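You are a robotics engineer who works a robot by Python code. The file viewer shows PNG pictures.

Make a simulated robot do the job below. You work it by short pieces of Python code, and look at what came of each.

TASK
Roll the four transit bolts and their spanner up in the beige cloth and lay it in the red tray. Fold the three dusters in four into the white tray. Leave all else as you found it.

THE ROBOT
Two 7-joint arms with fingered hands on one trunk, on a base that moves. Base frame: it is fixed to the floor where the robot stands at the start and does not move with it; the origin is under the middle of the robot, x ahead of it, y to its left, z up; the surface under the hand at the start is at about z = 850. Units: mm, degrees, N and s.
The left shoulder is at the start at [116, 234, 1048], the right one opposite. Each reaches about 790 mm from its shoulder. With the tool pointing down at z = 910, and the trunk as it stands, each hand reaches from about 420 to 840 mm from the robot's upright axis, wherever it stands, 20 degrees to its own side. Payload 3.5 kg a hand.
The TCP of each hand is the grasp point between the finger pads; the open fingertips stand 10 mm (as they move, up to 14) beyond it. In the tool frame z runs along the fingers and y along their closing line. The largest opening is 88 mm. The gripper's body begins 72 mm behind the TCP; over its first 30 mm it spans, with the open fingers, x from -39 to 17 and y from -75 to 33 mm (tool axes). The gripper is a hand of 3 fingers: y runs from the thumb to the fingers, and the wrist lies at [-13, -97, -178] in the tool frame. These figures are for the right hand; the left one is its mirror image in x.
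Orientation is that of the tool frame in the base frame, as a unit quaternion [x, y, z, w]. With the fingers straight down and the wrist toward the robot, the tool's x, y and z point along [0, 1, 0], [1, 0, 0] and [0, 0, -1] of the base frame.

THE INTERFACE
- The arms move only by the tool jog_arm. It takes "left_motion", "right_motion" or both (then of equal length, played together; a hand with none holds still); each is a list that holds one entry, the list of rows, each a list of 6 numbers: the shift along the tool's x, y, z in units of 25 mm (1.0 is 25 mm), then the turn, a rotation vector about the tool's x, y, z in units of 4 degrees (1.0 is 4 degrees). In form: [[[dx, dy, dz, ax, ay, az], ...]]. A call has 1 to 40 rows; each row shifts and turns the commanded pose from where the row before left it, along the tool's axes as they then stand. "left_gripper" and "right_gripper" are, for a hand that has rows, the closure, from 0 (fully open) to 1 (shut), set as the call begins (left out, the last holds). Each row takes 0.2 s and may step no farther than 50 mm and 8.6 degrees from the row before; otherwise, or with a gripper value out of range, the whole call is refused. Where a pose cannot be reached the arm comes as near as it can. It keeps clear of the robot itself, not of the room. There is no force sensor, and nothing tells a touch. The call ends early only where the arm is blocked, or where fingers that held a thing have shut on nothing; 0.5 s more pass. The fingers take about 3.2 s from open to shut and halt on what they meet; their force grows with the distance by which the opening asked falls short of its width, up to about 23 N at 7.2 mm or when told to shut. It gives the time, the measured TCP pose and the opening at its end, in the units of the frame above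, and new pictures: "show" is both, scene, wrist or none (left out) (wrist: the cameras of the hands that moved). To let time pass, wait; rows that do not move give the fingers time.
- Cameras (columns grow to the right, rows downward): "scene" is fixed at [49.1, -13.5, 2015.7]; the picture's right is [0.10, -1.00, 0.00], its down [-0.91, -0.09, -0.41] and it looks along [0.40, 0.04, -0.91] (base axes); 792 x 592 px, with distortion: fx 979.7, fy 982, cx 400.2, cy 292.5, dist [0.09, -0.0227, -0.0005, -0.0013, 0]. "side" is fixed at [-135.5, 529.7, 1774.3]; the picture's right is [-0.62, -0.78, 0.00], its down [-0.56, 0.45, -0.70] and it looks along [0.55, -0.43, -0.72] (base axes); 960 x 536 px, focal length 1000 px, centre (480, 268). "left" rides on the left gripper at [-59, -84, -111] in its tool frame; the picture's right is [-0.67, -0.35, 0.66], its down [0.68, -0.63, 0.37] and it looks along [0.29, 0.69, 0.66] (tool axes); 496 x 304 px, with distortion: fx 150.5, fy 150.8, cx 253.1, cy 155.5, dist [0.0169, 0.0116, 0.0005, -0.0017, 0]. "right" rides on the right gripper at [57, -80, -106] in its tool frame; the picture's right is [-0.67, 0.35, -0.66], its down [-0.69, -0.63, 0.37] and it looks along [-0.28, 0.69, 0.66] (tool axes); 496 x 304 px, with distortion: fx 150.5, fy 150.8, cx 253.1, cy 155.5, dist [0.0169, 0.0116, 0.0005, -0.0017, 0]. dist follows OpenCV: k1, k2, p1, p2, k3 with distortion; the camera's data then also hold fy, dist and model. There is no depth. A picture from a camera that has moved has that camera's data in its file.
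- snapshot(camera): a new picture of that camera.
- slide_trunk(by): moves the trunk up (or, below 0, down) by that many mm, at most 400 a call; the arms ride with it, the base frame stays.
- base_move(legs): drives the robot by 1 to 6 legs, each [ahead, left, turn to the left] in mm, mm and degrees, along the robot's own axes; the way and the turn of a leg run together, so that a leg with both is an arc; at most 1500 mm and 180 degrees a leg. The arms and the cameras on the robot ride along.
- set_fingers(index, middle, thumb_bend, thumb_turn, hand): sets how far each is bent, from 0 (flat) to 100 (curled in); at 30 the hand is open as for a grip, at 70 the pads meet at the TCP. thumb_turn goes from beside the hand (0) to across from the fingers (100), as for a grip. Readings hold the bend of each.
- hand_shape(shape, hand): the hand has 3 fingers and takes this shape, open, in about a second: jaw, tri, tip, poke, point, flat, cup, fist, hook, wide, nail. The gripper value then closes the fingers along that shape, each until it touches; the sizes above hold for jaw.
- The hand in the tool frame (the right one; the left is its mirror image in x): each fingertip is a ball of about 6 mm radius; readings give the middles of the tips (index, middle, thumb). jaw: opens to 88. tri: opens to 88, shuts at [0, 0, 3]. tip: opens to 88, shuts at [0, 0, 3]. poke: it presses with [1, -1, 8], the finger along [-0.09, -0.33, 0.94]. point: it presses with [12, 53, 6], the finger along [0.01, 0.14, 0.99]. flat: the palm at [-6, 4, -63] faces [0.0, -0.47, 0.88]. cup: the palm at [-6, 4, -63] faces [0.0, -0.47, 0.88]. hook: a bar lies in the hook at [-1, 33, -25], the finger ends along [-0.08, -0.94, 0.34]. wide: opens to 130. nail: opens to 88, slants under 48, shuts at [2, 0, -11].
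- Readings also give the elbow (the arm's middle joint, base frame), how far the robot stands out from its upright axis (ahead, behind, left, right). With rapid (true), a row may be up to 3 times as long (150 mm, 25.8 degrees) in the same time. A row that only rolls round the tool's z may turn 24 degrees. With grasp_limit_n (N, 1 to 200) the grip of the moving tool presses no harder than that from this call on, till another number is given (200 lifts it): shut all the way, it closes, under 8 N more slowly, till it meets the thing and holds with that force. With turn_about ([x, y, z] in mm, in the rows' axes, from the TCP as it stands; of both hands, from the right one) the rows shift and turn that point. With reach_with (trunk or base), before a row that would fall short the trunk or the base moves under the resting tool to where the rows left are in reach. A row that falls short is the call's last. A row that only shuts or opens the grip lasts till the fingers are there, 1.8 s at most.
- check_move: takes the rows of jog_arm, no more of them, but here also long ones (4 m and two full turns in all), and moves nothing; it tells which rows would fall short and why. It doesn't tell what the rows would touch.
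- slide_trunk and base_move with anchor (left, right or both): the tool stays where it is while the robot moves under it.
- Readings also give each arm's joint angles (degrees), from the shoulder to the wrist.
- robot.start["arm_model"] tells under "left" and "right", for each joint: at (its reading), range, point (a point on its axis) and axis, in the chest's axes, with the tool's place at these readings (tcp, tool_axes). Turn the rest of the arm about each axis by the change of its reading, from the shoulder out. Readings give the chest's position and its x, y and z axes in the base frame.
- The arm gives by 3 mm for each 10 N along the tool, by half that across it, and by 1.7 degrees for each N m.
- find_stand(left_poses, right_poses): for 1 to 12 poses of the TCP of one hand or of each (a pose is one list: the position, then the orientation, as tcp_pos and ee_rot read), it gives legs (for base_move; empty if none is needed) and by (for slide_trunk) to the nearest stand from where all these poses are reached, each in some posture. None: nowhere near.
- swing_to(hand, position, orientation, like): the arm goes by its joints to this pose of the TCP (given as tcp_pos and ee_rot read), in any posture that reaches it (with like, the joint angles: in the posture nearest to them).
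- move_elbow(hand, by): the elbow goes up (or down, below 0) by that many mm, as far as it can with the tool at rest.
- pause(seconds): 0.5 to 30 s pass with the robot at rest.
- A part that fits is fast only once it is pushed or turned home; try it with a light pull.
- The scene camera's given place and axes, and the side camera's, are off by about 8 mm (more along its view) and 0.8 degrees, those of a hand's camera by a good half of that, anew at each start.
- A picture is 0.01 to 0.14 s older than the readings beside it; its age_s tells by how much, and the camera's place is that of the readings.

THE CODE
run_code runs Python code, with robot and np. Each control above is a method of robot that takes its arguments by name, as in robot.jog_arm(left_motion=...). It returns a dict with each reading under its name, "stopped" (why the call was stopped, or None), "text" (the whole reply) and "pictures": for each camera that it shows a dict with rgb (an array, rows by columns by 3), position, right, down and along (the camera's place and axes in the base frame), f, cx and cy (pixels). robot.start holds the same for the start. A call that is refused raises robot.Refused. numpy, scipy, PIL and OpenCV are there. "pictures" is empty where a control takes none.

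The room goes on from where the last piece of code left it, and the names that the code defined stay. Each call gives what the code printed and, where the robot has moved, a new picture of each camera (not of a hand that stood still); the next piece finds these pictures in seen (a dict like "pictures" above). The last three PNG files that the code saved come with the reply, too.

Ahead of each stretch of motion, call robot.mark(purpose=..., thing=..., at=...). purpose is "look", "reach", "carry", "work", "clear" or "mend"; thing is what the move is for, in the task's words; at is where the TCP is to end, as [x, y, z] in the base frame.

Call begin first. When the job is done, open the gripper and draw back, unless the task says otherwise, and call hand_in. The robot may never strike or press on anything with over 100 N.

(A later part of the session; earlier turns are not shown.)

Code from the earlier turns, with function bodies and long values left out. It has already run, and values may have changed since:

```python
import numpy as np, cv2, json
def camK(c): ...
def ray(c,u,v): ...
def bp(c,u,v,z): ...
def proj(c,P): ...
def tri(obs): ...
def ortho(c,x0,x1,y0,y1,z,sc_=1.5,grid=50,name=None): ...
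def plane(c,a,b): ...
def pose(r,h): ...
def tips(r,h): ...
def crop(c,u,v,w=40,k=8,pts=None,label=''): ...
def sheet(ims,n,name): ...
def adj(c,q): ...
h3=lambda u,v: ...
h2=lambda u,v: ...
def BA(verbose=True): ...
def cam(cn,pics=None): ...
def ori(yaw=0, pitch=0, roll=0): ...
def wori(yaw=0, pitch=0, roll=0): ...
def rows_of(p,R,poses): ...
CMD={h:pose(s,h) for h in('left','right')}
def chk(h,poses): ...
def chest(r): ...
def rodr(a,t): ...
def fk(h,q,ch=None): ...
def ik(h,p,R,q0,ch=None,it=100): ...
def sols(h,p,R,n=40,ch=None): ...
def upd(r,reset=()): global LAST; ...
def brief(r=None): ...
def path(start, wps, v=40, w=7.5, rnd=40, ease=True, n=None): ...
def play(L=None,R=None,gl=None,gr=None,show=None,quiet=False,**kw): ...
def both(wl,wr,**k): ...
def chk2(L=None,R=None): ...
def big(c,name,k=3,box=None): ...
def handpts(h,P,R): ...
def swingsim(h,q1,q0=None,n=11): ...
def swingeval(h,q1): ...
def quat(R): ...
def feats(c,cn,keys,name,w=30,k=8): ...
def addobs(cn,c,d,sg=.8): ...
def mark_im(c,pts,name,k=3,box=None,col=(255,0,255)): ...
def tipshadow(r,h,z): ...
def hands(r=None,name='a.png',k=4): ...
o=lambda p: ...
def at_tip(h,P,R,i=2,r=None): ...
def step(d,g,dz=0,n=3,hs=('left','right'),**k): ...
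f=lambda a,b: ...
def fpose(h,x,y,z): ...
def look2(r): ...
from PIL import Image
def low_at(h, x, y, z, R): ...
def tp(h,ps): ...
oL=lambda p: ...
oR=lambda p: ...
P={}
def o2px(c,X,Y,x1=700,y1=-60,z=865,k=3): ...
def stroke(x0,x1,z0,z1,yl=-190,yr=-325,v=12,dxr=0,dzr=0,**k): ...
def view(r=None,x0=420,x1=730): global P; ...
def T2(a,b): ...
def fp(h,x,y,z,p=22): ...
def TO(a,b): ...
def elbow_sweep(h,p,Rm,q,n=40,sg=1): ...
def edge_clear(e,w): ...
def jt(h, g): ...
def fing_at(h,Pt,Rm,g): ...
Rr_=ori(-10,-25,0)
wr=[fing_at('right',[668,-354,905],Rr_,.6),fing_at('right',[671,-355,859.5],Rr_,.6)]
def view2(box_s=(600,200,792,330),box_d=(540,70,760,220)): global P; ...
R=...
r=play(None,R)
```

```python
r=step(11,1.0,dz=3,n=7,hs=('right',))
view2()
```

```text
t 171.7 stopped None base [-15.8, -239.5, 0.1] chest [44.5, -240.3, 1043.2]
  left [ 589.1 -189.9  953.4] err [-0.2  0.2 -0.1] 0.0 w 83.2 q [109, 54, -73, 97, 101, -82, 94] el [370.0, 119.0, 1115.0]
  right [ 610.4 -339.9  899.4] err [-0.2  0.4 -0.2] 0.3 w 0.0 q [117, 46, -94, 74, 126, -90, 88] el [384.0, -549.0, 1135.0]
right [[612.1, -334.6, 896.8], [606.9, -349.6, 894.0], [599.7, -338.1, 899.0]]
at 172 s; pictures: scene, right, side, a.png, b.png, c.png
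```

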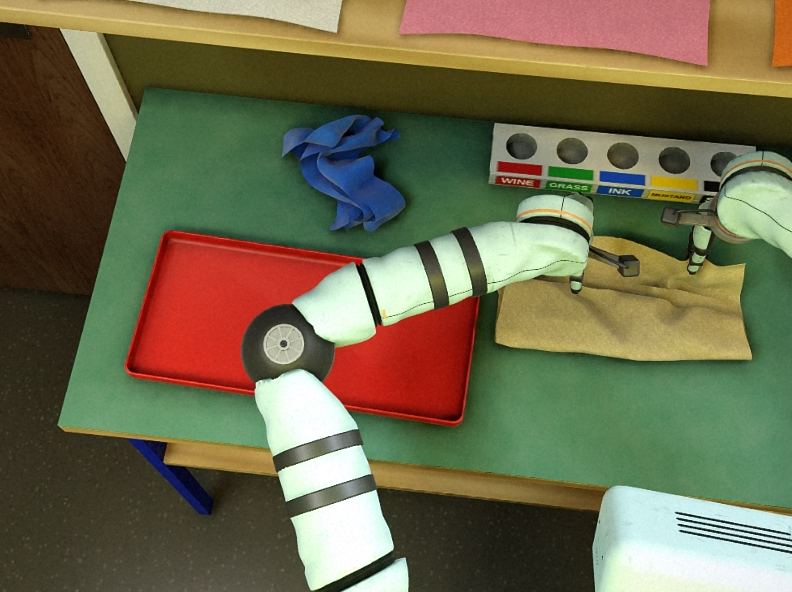

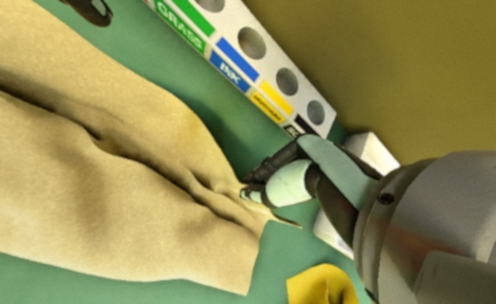

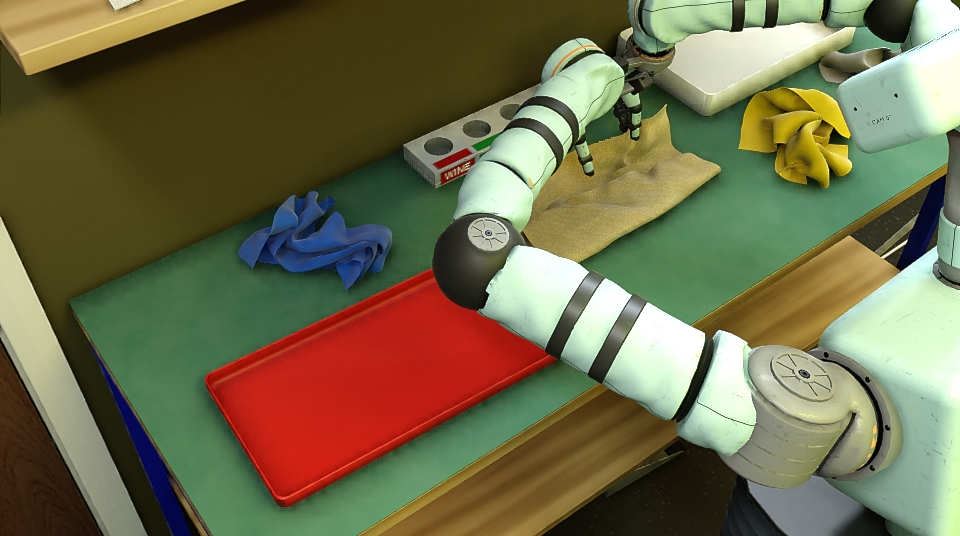

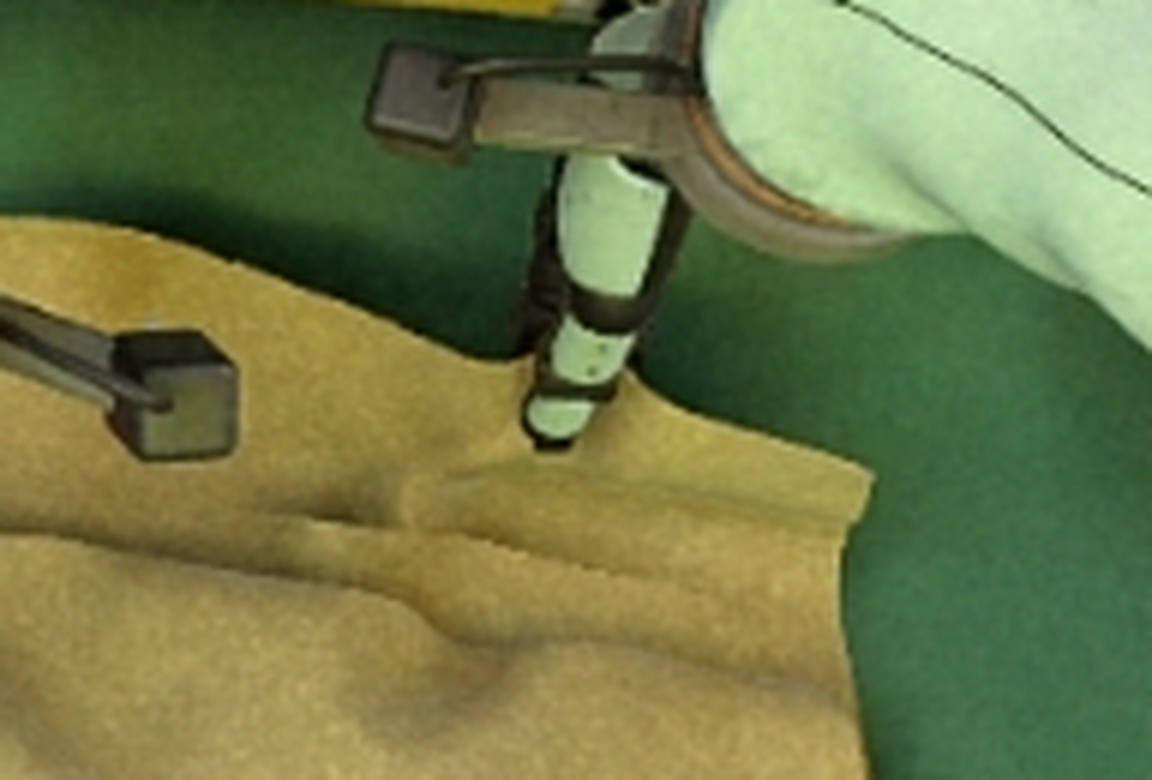

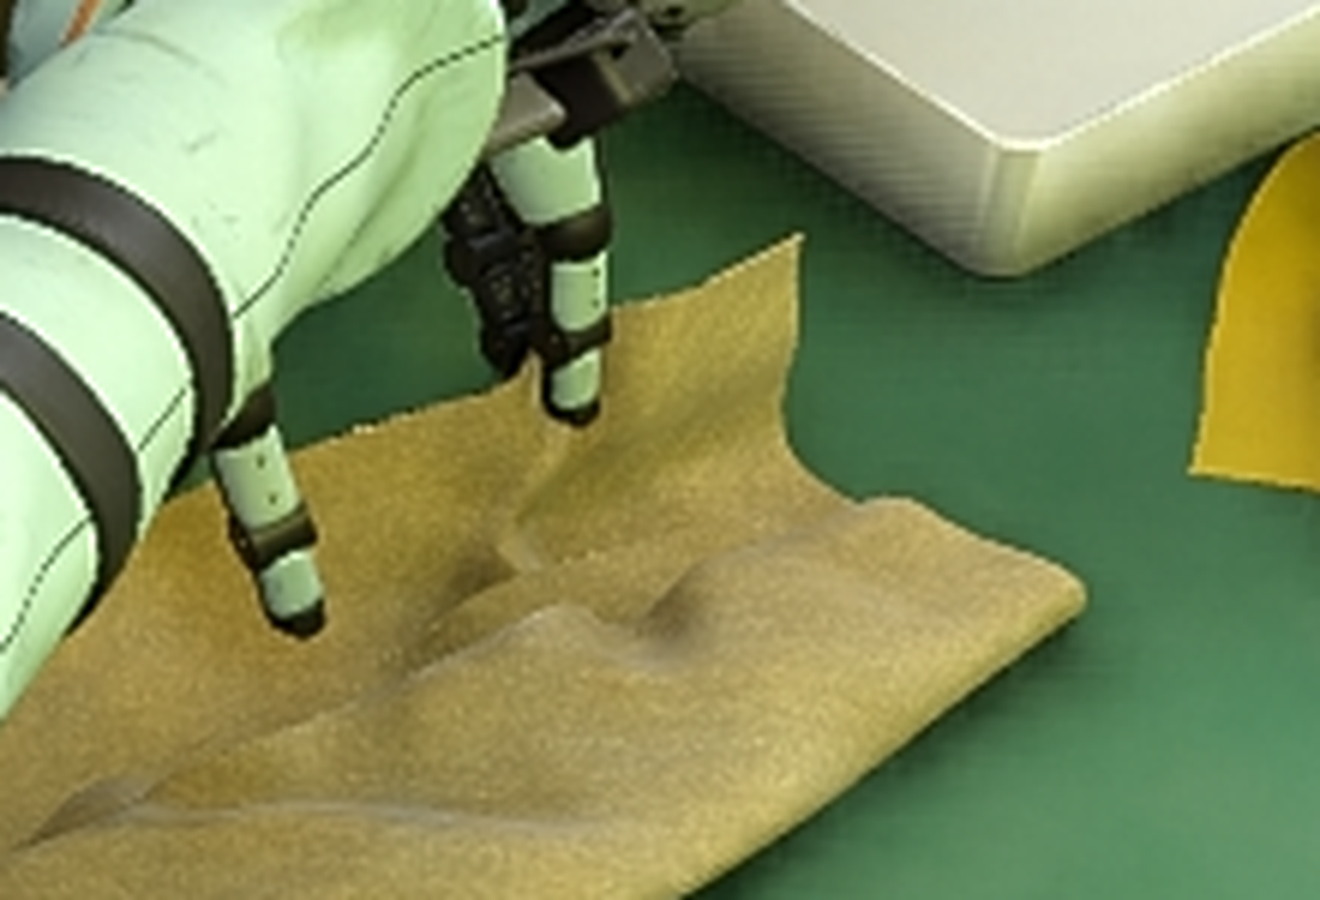

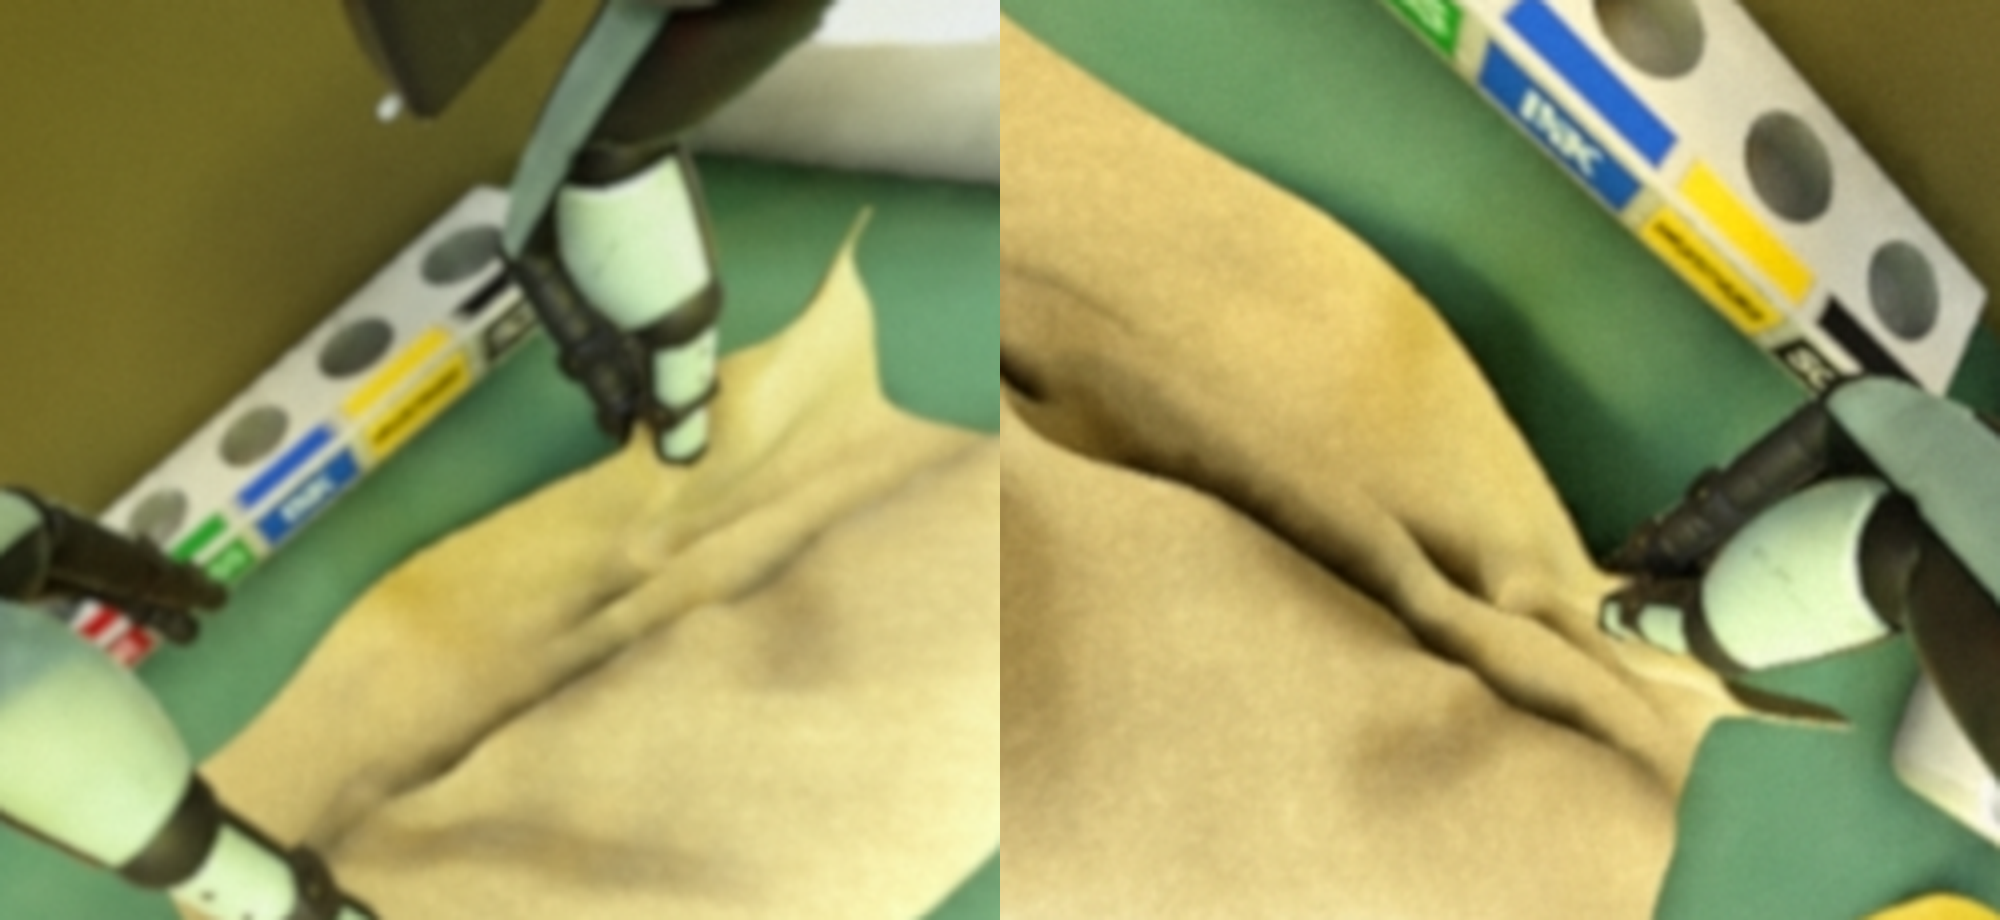

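```python
R=path(CMD['right'],[(np.array([598,-341,922.]),ori(-5,-15,6)),(np.array([572,-343,938.]),ori(0,0,14))],v=14,w=6,rnd=10)
r=play(None,R)
print(tips(r,'right').round(1).tolist())
def view3():
    global P
    P={n:robot.snapshot(camera=n)['pictures'][n] for n in ('scene','side','left','right')}
    big(P['scene'],'a.png',5,(480,190,792,380)); big(P['side'],'b.png',5,(460,70,780,280))
    Image.fromarray(np.hstack([mark_im(P['left'],None,None,3,(166,0,496,304)),mark_im(P['right'],None,None,3,(0,0,330,304))])).save('c.png')
view3()
```

```text
t 174.2 stopped None base [-15.8, -239.5, 0.1] chest [43.8, -240.7, 1044.1]
  left [ 589.2 -190.2  953.3] err [-0.1 -0.1 -0.2] 0.0 w 83.2 q [108, 54, -73, 97, 100, -82, 94] el [370.0, 119.0, 1115.0]
  right [ 571.8 -343.4  938. ] err [-0.2 -0.4  0. ] 0.4 w 0.0 q [116, 67, -90, 111, 90, -67, 102] el [330.0, -646.0, 1151.0]
[[571.7, -336.9, 936.3], [569.9, -352.2, 933.0], [565.5, -343.6, 935.1]]
at 174 s; pictures: scene, right, side, a.png, b.png, c.png
```

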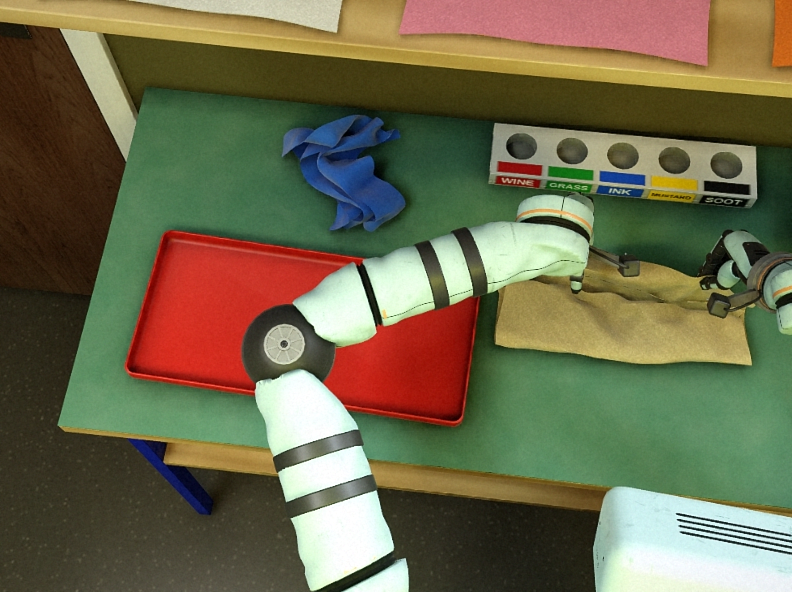

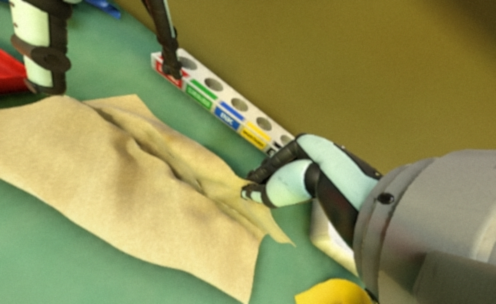

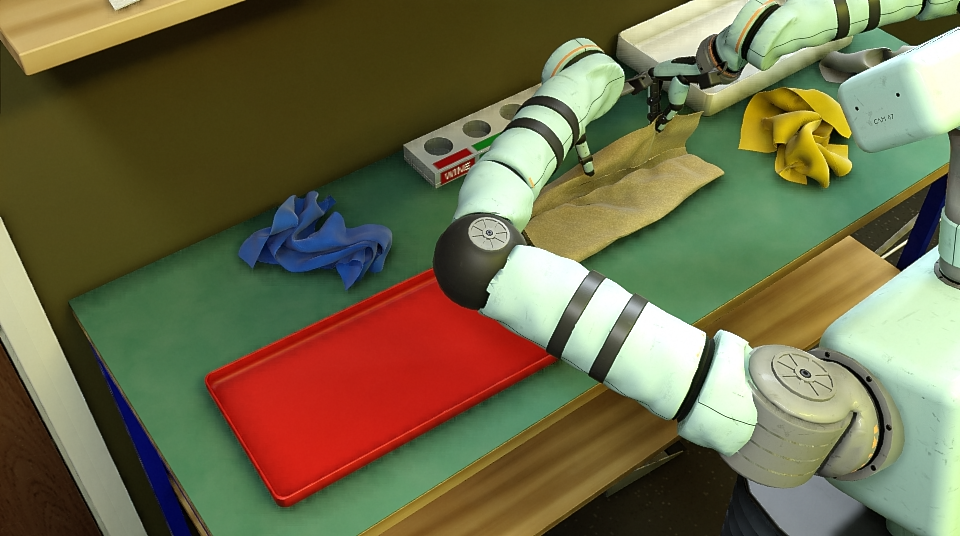

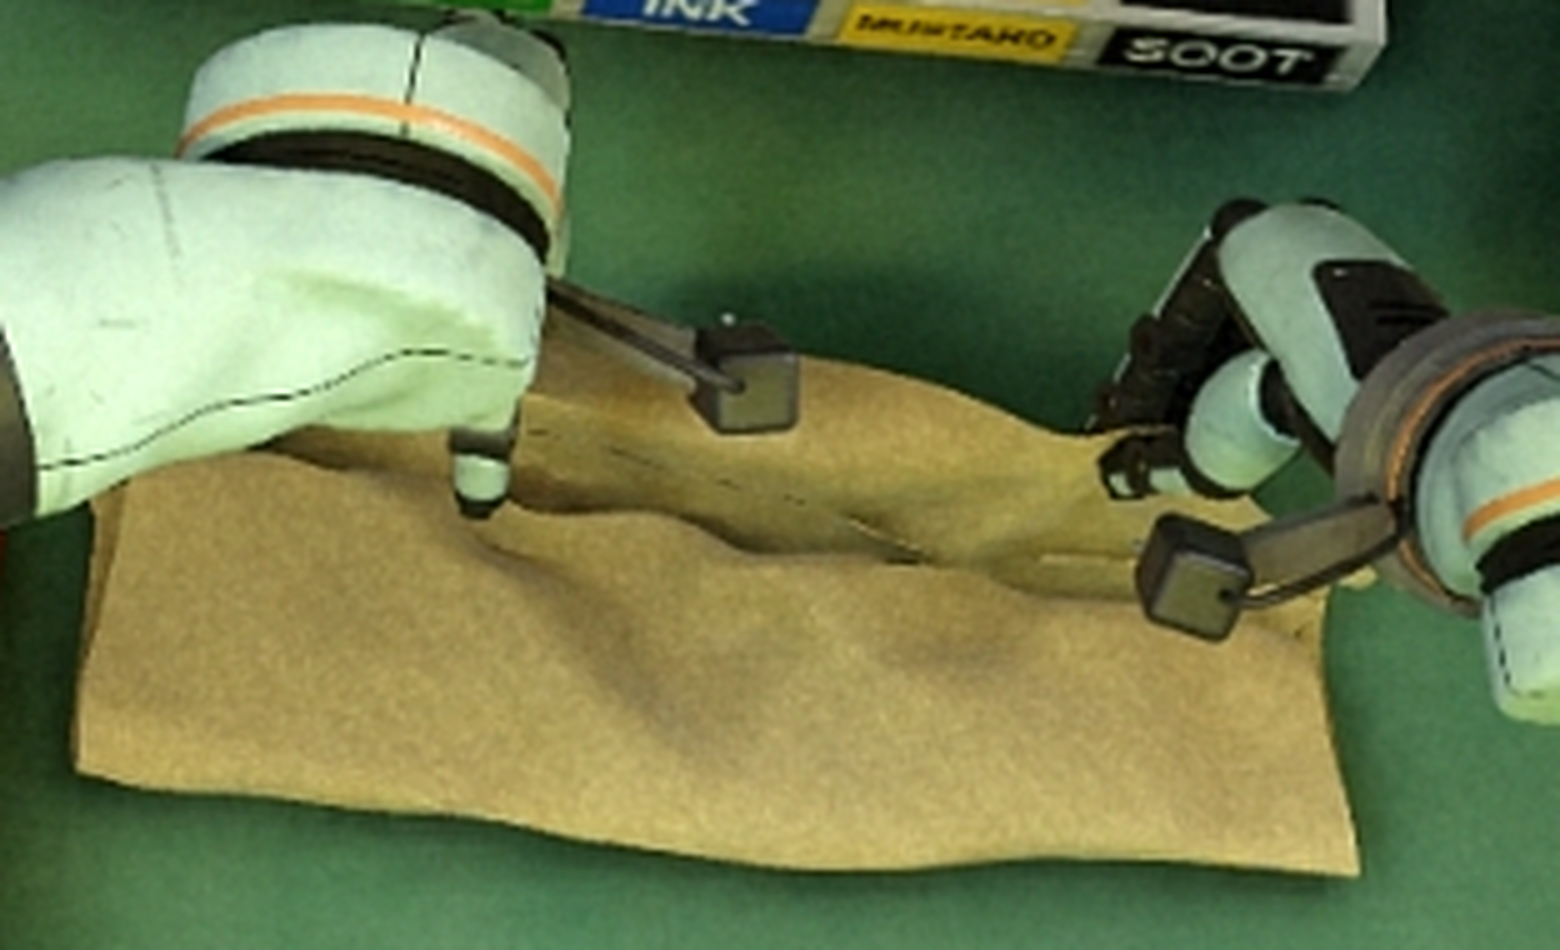

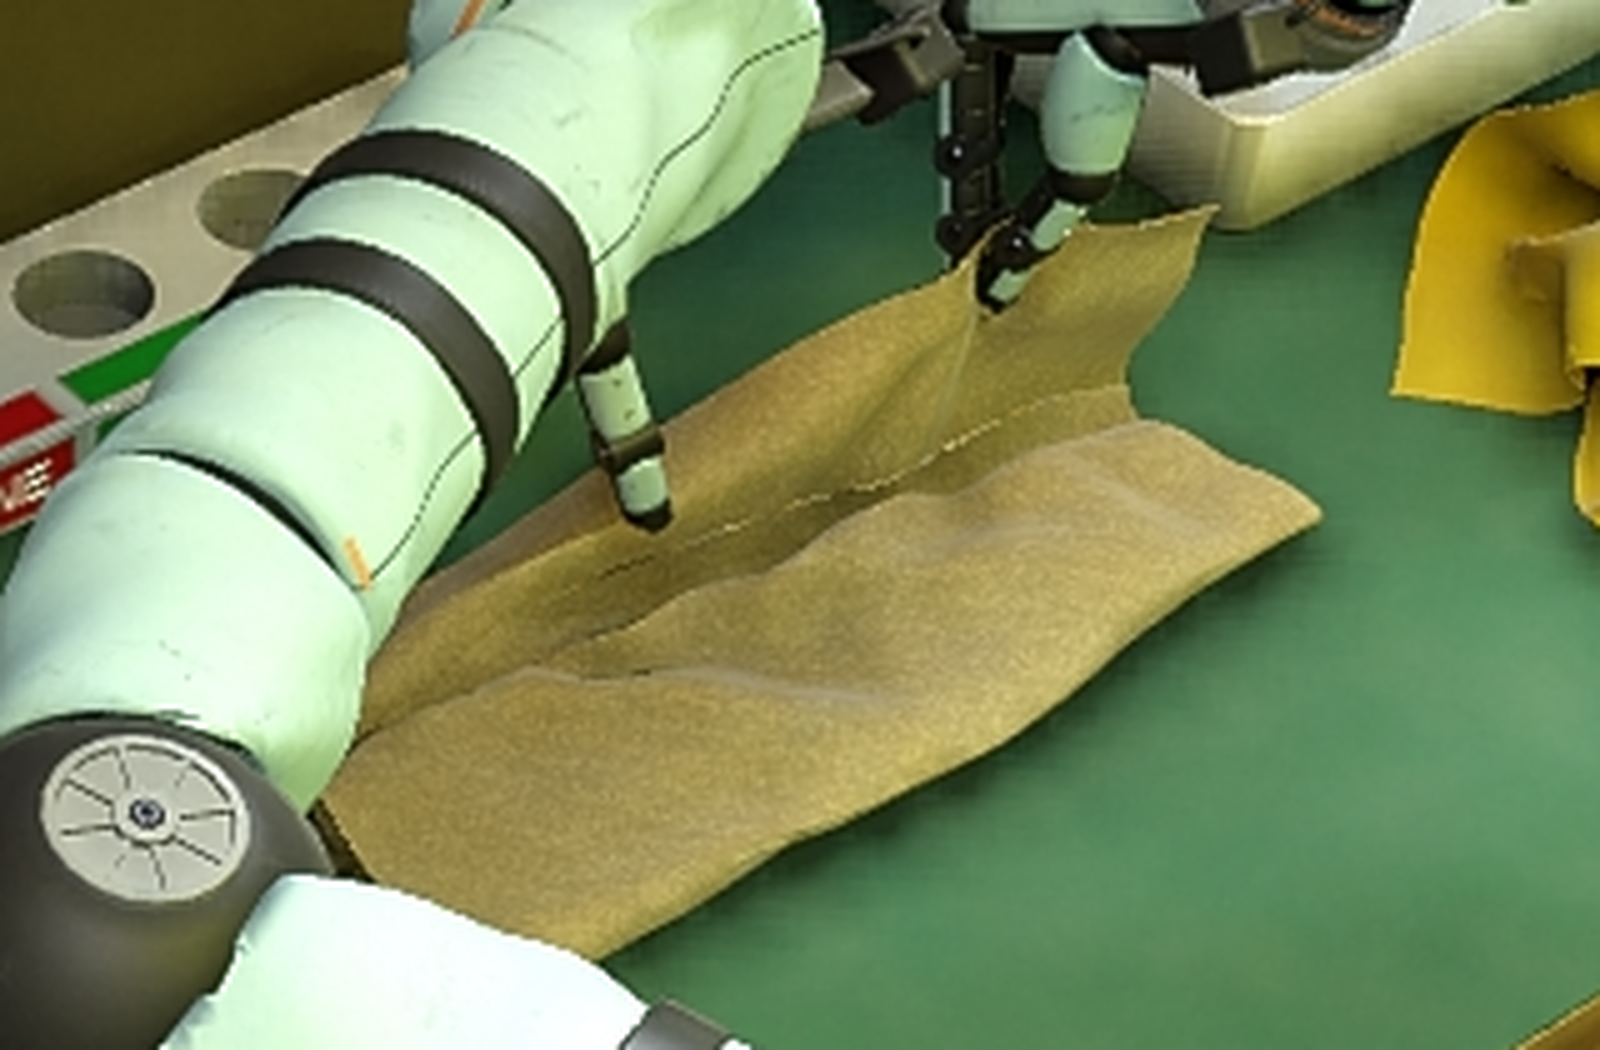

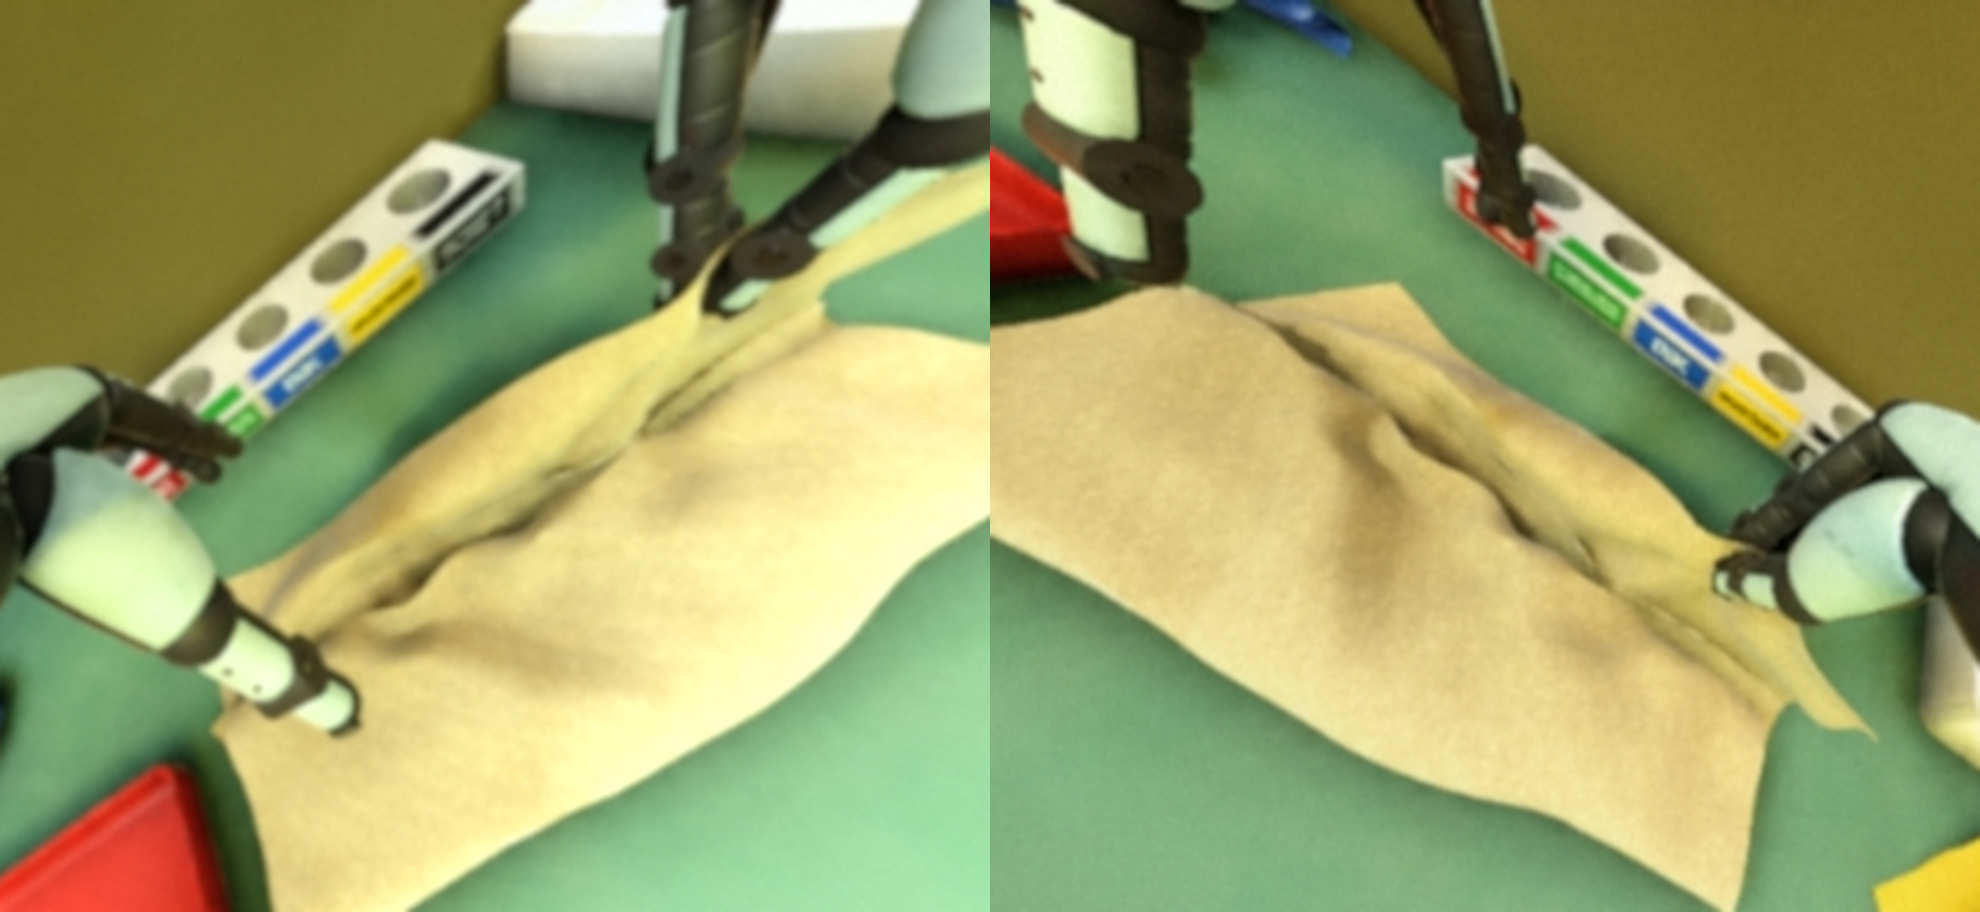

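```python
def curve_from(polys,ys,xr=(560,680),zr=(850,950)):
    out=[]
    X,Z=np.meshgrid(np.arange(*xr,1.),np.arange(*zr,1.))
    for y in ys:
        Pts=np.stack([X.ravel(),np.full(X.size,float(y)),Z.ravel()],1); E=np.zeros(len(Pts))
        for c,pl in polys:
            uv=proj(c,Pts); pl=np.array(pl,float); best=np.full(len(Pts),1e9)
            for a,b in zip(pl[:-1],pl[1:]):
                t=np.clip(((uv-a)@(b-a))/((b-a)@(b-a)),0,1); best=np.minimum(best,np.linalg.norm(uv-a-t[:,None]*(b-a),axis=1))
            E+=np.minimum(best*np.linalg.norm(Pts-np.array(c['position']),axis=1)/c['f'],6)**2
        i=E.argmin(); ok=Pts[E<E[i]+1.5]; out.append((Pts[i].tolist(),round(float(E[i])**.5,1),(ok[:,2].min(),ok[:,2].max())))
    return out
cv_=lambda pts,o,k:[(o[0]+a/k-.5,o[1]+b/k-.5) for a,b in pts]
polys=[(cam('left',P),cv_([(700,285),(660,312),(600,338),(550,363),(500,392),(450,427),(400,462),(350,503),(320,535),(290,558),(235,578)],(166,0),3)),
(cam('right',P),cv_([(a-990,b) for a,b in [(1720,540),(1690,520),(1650,487),(1600,452),(1550,422),(1500,392),(1460,365),(1440,345),(1420,315),(1397,283)]],(0,0),3)),
(cam('scene',P),cv_([(1100,432),(1060,435),(1000,410),(920,378),(850,361),(800,355),(690,338),(620,320),(560,305)],(480,190),5)),
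(cam('side',P),cv_([(975,255),(930,283),(850,318),(780,358),(700,405),(660,430),(600,470),(520,520),(440,570)],(460,70),5))]
for o in curve_from(polys,range(-320,-130,20)): print(o)
print(bp(cam('right',P),(1397-990)/3-.5,283/3-.5,851))
```

```text
([573.0, -320.0, 942.0], 2.0, (np.float64(936.0), np.float64(948.0)))
([599.0, -300.0, 910.0], 4.1, (np.float64(904.0), np.float64(919.0)))
([610.0, -280.0, 895.0], 4.4, (np.float64(887.0), np.float64(900.0)))
([623.0, -260.0, 875.0], 4.5, (np.float64(869.0), np.float64(881.0)))
([634.0, -240.0, 858.0], 5.0, (np.float64(853.0), np.float64(864.0)))
([635.0, -220.0, 860.0], 6.6, (np.float64(850.0), np.float64(865.0)))
([625.0, -200.0, 867.0], 7.5, (np.float64(863.0), np.float64(874.0)))
([613.0, -180.0, 890.0], 8.0, (np.float64(889.0), np.float64(892.0)))
([621.0, -160.0, 894.0], 8.6, (np.float64(883.0), np.float64(895.0)))
([648.0, -140.0, 850.0], 9.6, (np.float64(850.0), np.float64(850.0)))
[ 653.6 -123.6  851. ]
at 174 s; pictures: none, as the robot has not moved
```

```python
robot.mark(purpose='reach',thing='far edge of the beige cloth',at=[645,-215,910])
Rl_=ori(-6,-25,-6)
L=path(CMD['left'],[fing_at('left',[660,-212,930],Rl_,.6),fing_at('left',[666,-215,895],Rl_,.6)],v=20,w=5,rnd=15)
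print(chk2(L,None),len(L))
r=play(L,None,gl=0.6)
print(tips(r,'left').round(1).tolist())
P0=P
view3()
big(P['left'],'c.png',4,(130,0,496,304))
```

```text
every row is in reach 8
t 176.5 stopped None base [-15.8, -239.5, 0.1] chest [44.1, -241.2, 1044.1]
  left [ 646.5 -214.2  908.2] err [ 0.3 -0.7 -0.2] 0.2 w 34.1 q [110, 29, -74, 48, 122, -97, 67] el [403.0, -6.0, 1087.0]
  right [ 571.9 -343.8  938.1] err [-0.1 -0.8  0.1] 0.5 w 0.0 q [116, 67, -90, 111, 91, -67, 102] el [330.0, -646.0, 1151.0]
[[665.3, -222.5, 896.3], [667.5, -209.2, 895.1], [623.2, -211.2, 915.5]]
at 176 s; pictures: scene, left, side, a.png, b.png, c.png
```

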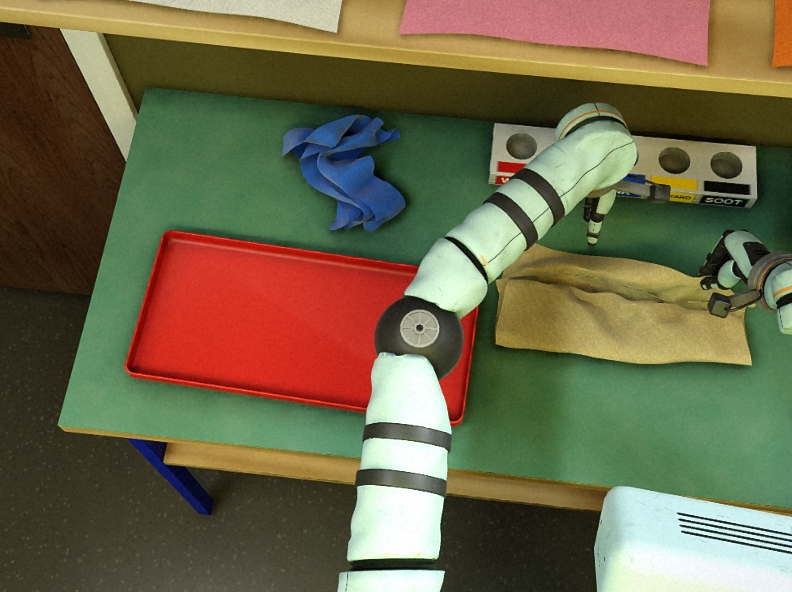

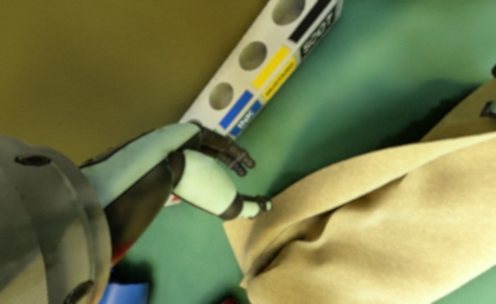

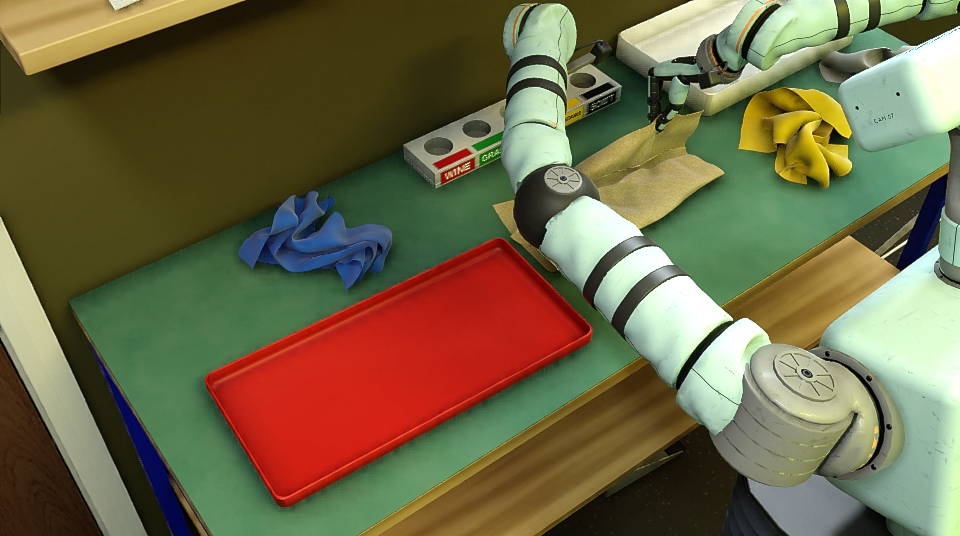

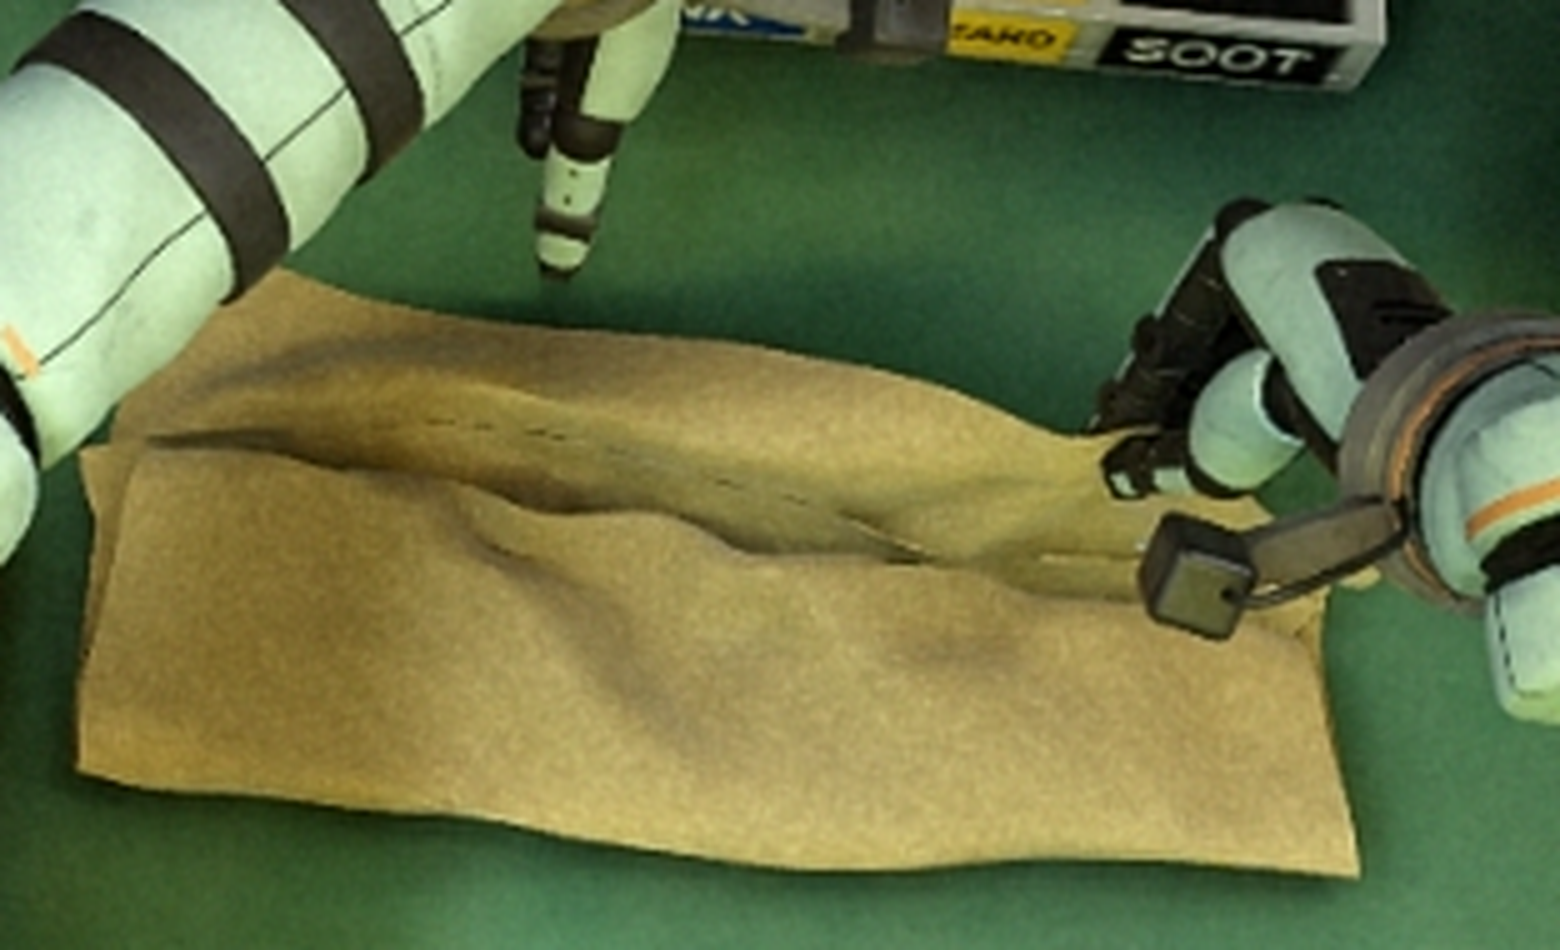

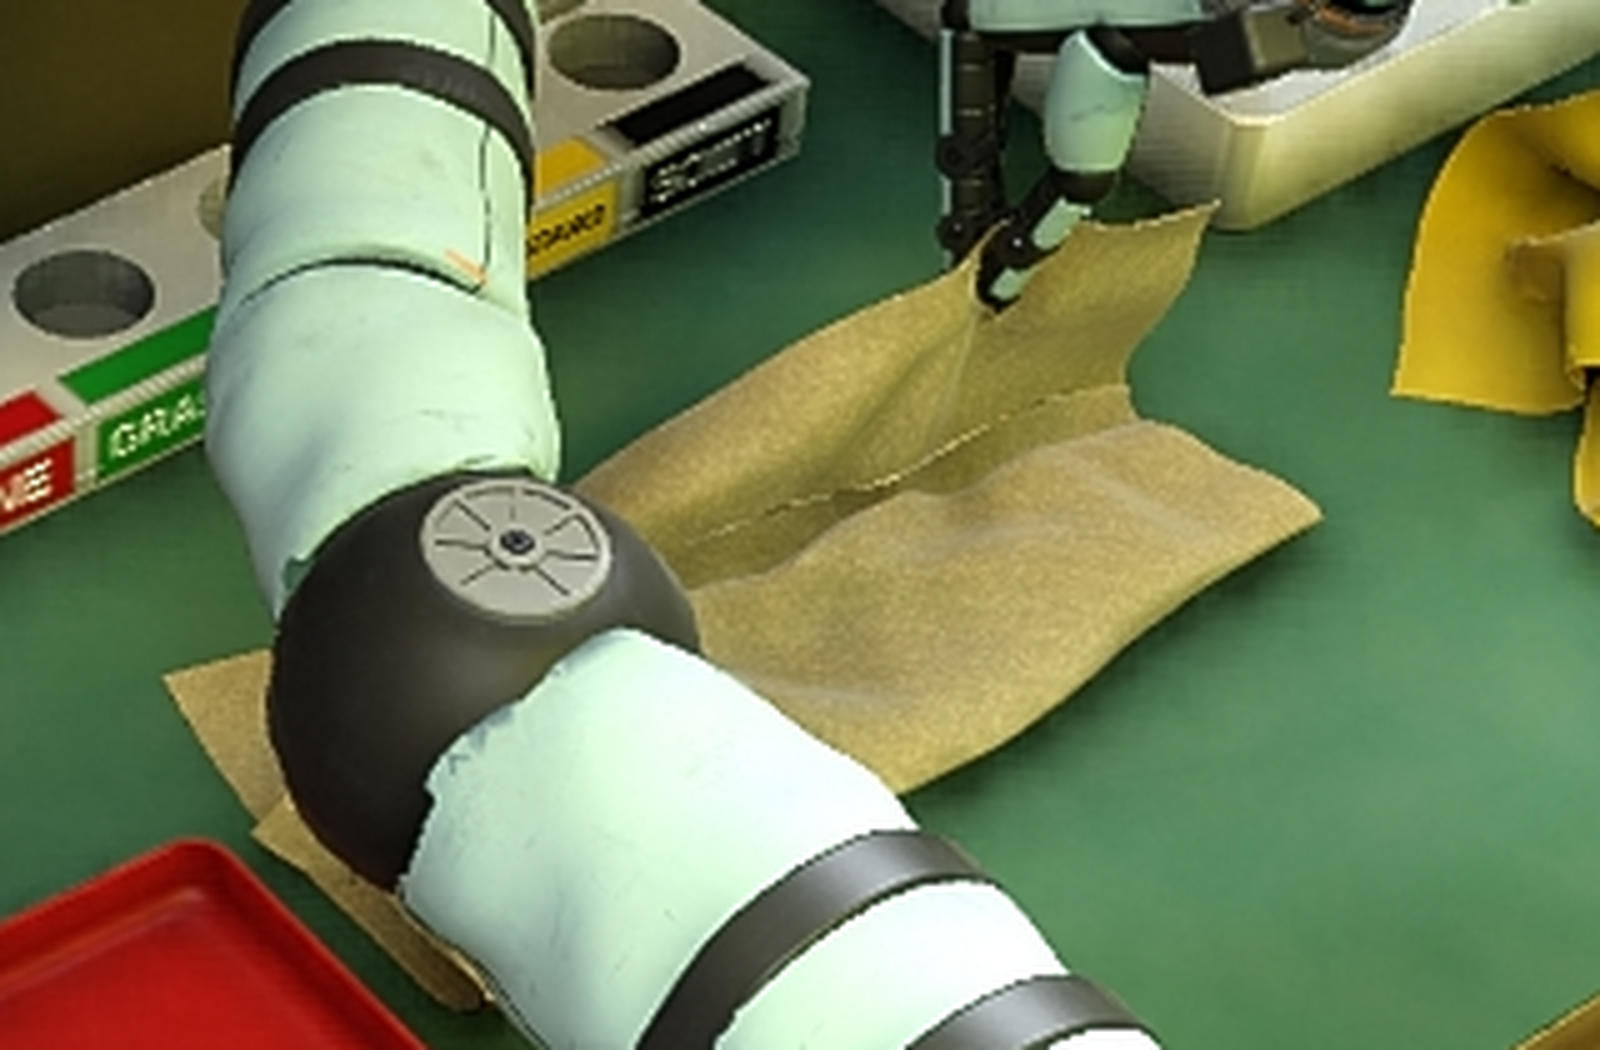

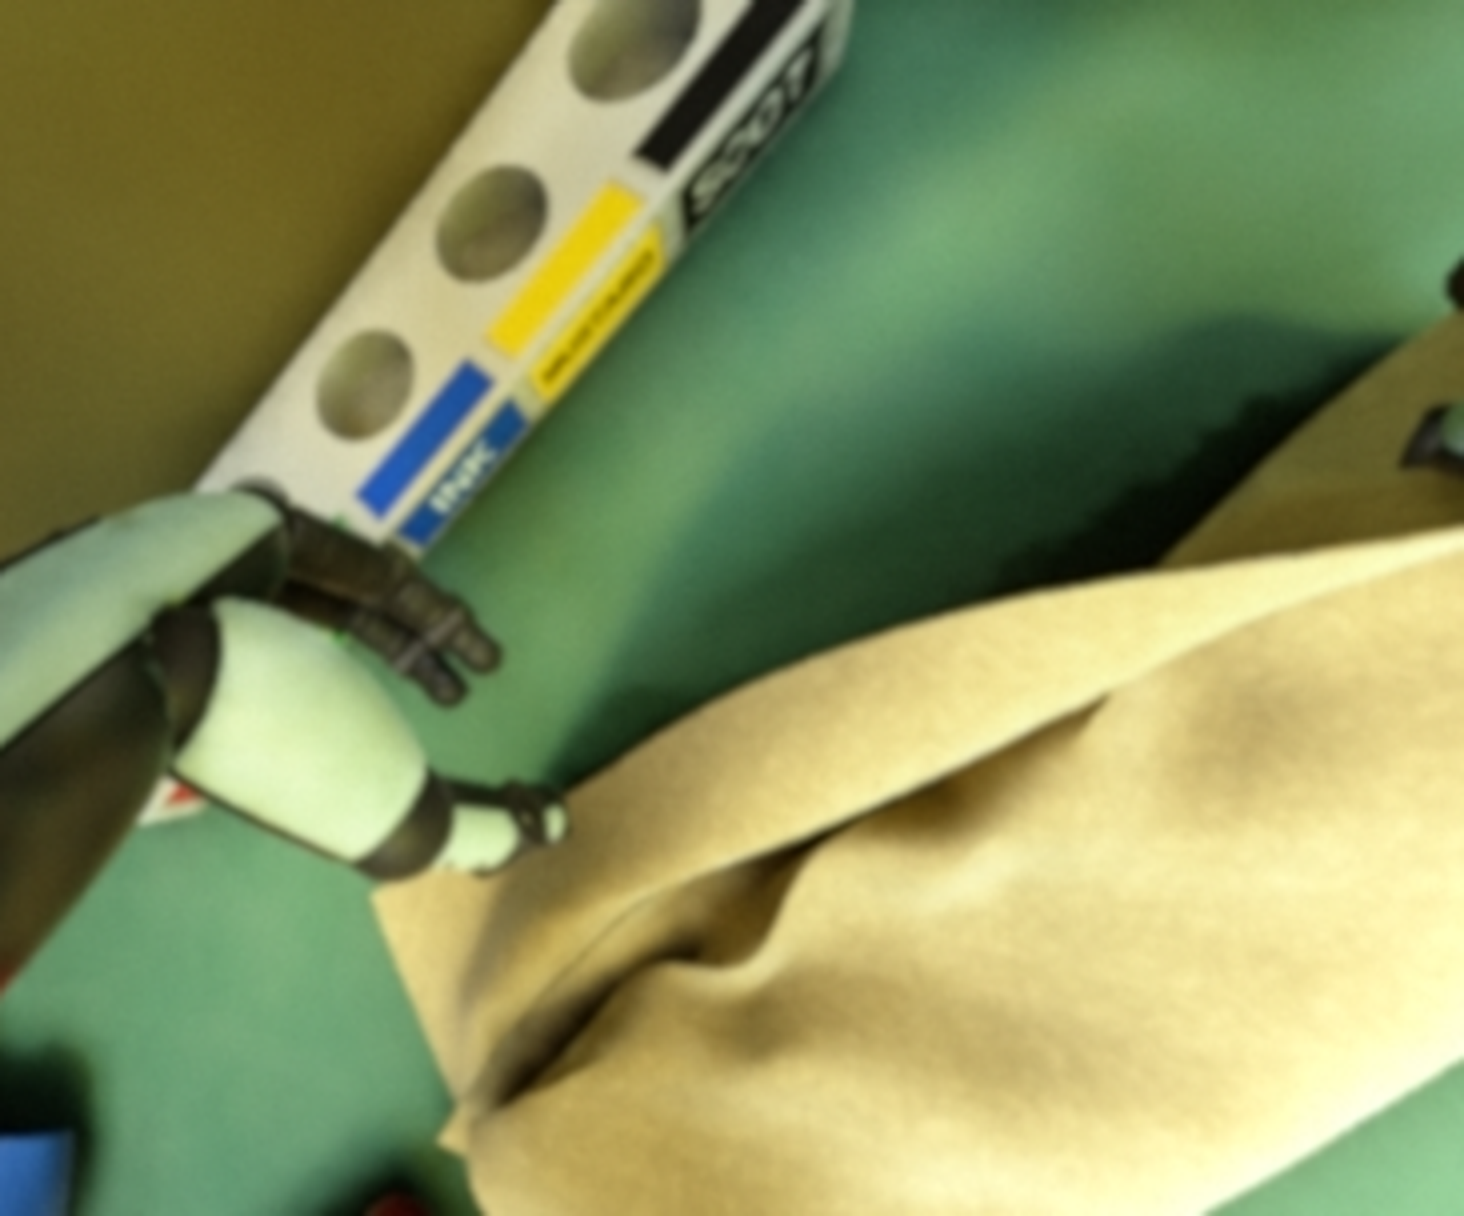

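```python
polys=[(cam('left',P),cv_([(1464,527),(1300,548),(1160,570),(1030,590),(900,622),(800,660),(700,705),(620,760),(560,800),(470,865),(373,897)],(130,0),4)),
(cam('scene',P),cv_([(1100,432),(1060,435),(1000,410),(920,378),(850,361),(760,346),(690,338),(600,330),(500,322),(430,314),(360,297),(285,269)],(480,190),5))]
for o in curve_from(polys,range(-320,-120,15)): print(o)
```

```text
([575.0, -320.0, 939.0], 0.2, (np.float64(935.0), np.float64(942.0)))
([590.0, -305.0, 923.0], 0.3, (np.float64(920.0), np.float64(927.0)))
([601.0, -290.0, 911.0], 0.3, (np.float64(908.0), np.float64(914.0)))
([608.0, -275.0, 901.0], 0.2, (np.float64(898.0), np.float64(904.0)))
([614.0, -260.0, 892.0], 0.5, (np.float64(888.0), np.float64(894.0)))
([619.0, -245.0, 883.0], 0.3, (np.float64(879.0), np.float64(885.0)))
([623.0, -230.0, 876.0], 0.5, (np.float64(873.0), np.float64(880.0)))
([626.0, -215.0, 870.0], 0.1, (np.float64(867.0), np.float64(873.0)))
([629.0, -200.0, 864.0], 0.4, (np.float64(860.0), np.float64(867.0)))
([632.0, -185.0, 860.0], 0.2, (np.float64(857.0), np.float64(863.0)))
([635.0, -170.0, 860.0], 0.1, (np.float64(857.0), np.float64(863.0)))
([640.0, -155.0, 859.0], 0.6, (np.float64(856.0), np.float64(861.0)))
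([647.0, -140.0, 852.0], 6.0, (np.float64(850.0), np.float64(949.0)))
([654.0, -125.0, 850.0], 6.0, (np.float64(850.0), np.float64(853.0)))
at 176 s; pictures: none, as the robot has not moved
```

```python
L=path(CMD['left'],[fing_at('left',[655,-221,880],Rl_,.15),fing_at('left',[645,-224,858],Rl_,.15)],v=10,rnd=5,n=7)
r=play(L,None,gl=0.15,quiet=True)
print(tips(r,'left').round(1).tolist())
L=path(CMD['left'],[fing_at('left',[617,-222,858],Rl_,.15),fing_at('left',[610,-205,872],Rl_,.15),fing_at('left',[606,-186,885],Rl_,.15)],v=9,rnd=5)
r=play(L,None)
print(tips(r,'left').round(1).tolist())
view3()
big(P['left'],'c.png',4,(130,0,496,304))
```

```text
[[644.8, -231.2, 859.7], [645.8, -217.8, 857.9], [565.5, -213.6, 896.0]]
t 180.5 stopped None base [-15.8, -239.5, 0.1] chest [43.9, -240.7, 1044.1]
  left [ 567.9 -182.3  907.3] err [-0.5 -0.5  0.6] 0.2 w 75.7 q [107, 47, -76, 84, 121, -95, 84] el [386.0, 87.0, 1100.0]
  right [ 571.9 -343.4  938.1] err [-0.1 -0.4  0.1] 0.5 w 0.0 q [116, 67, -90, 111, 91, -67, 102] el [330.0, -646.0, 1151.0]
[[605.3, -193.1, 886.8], [606.3, -179.7, 885.0], [526.0, -175.5, 923.1]]
at 181 s; pictures: scene, left, side, a.png, b.png, c.png
```

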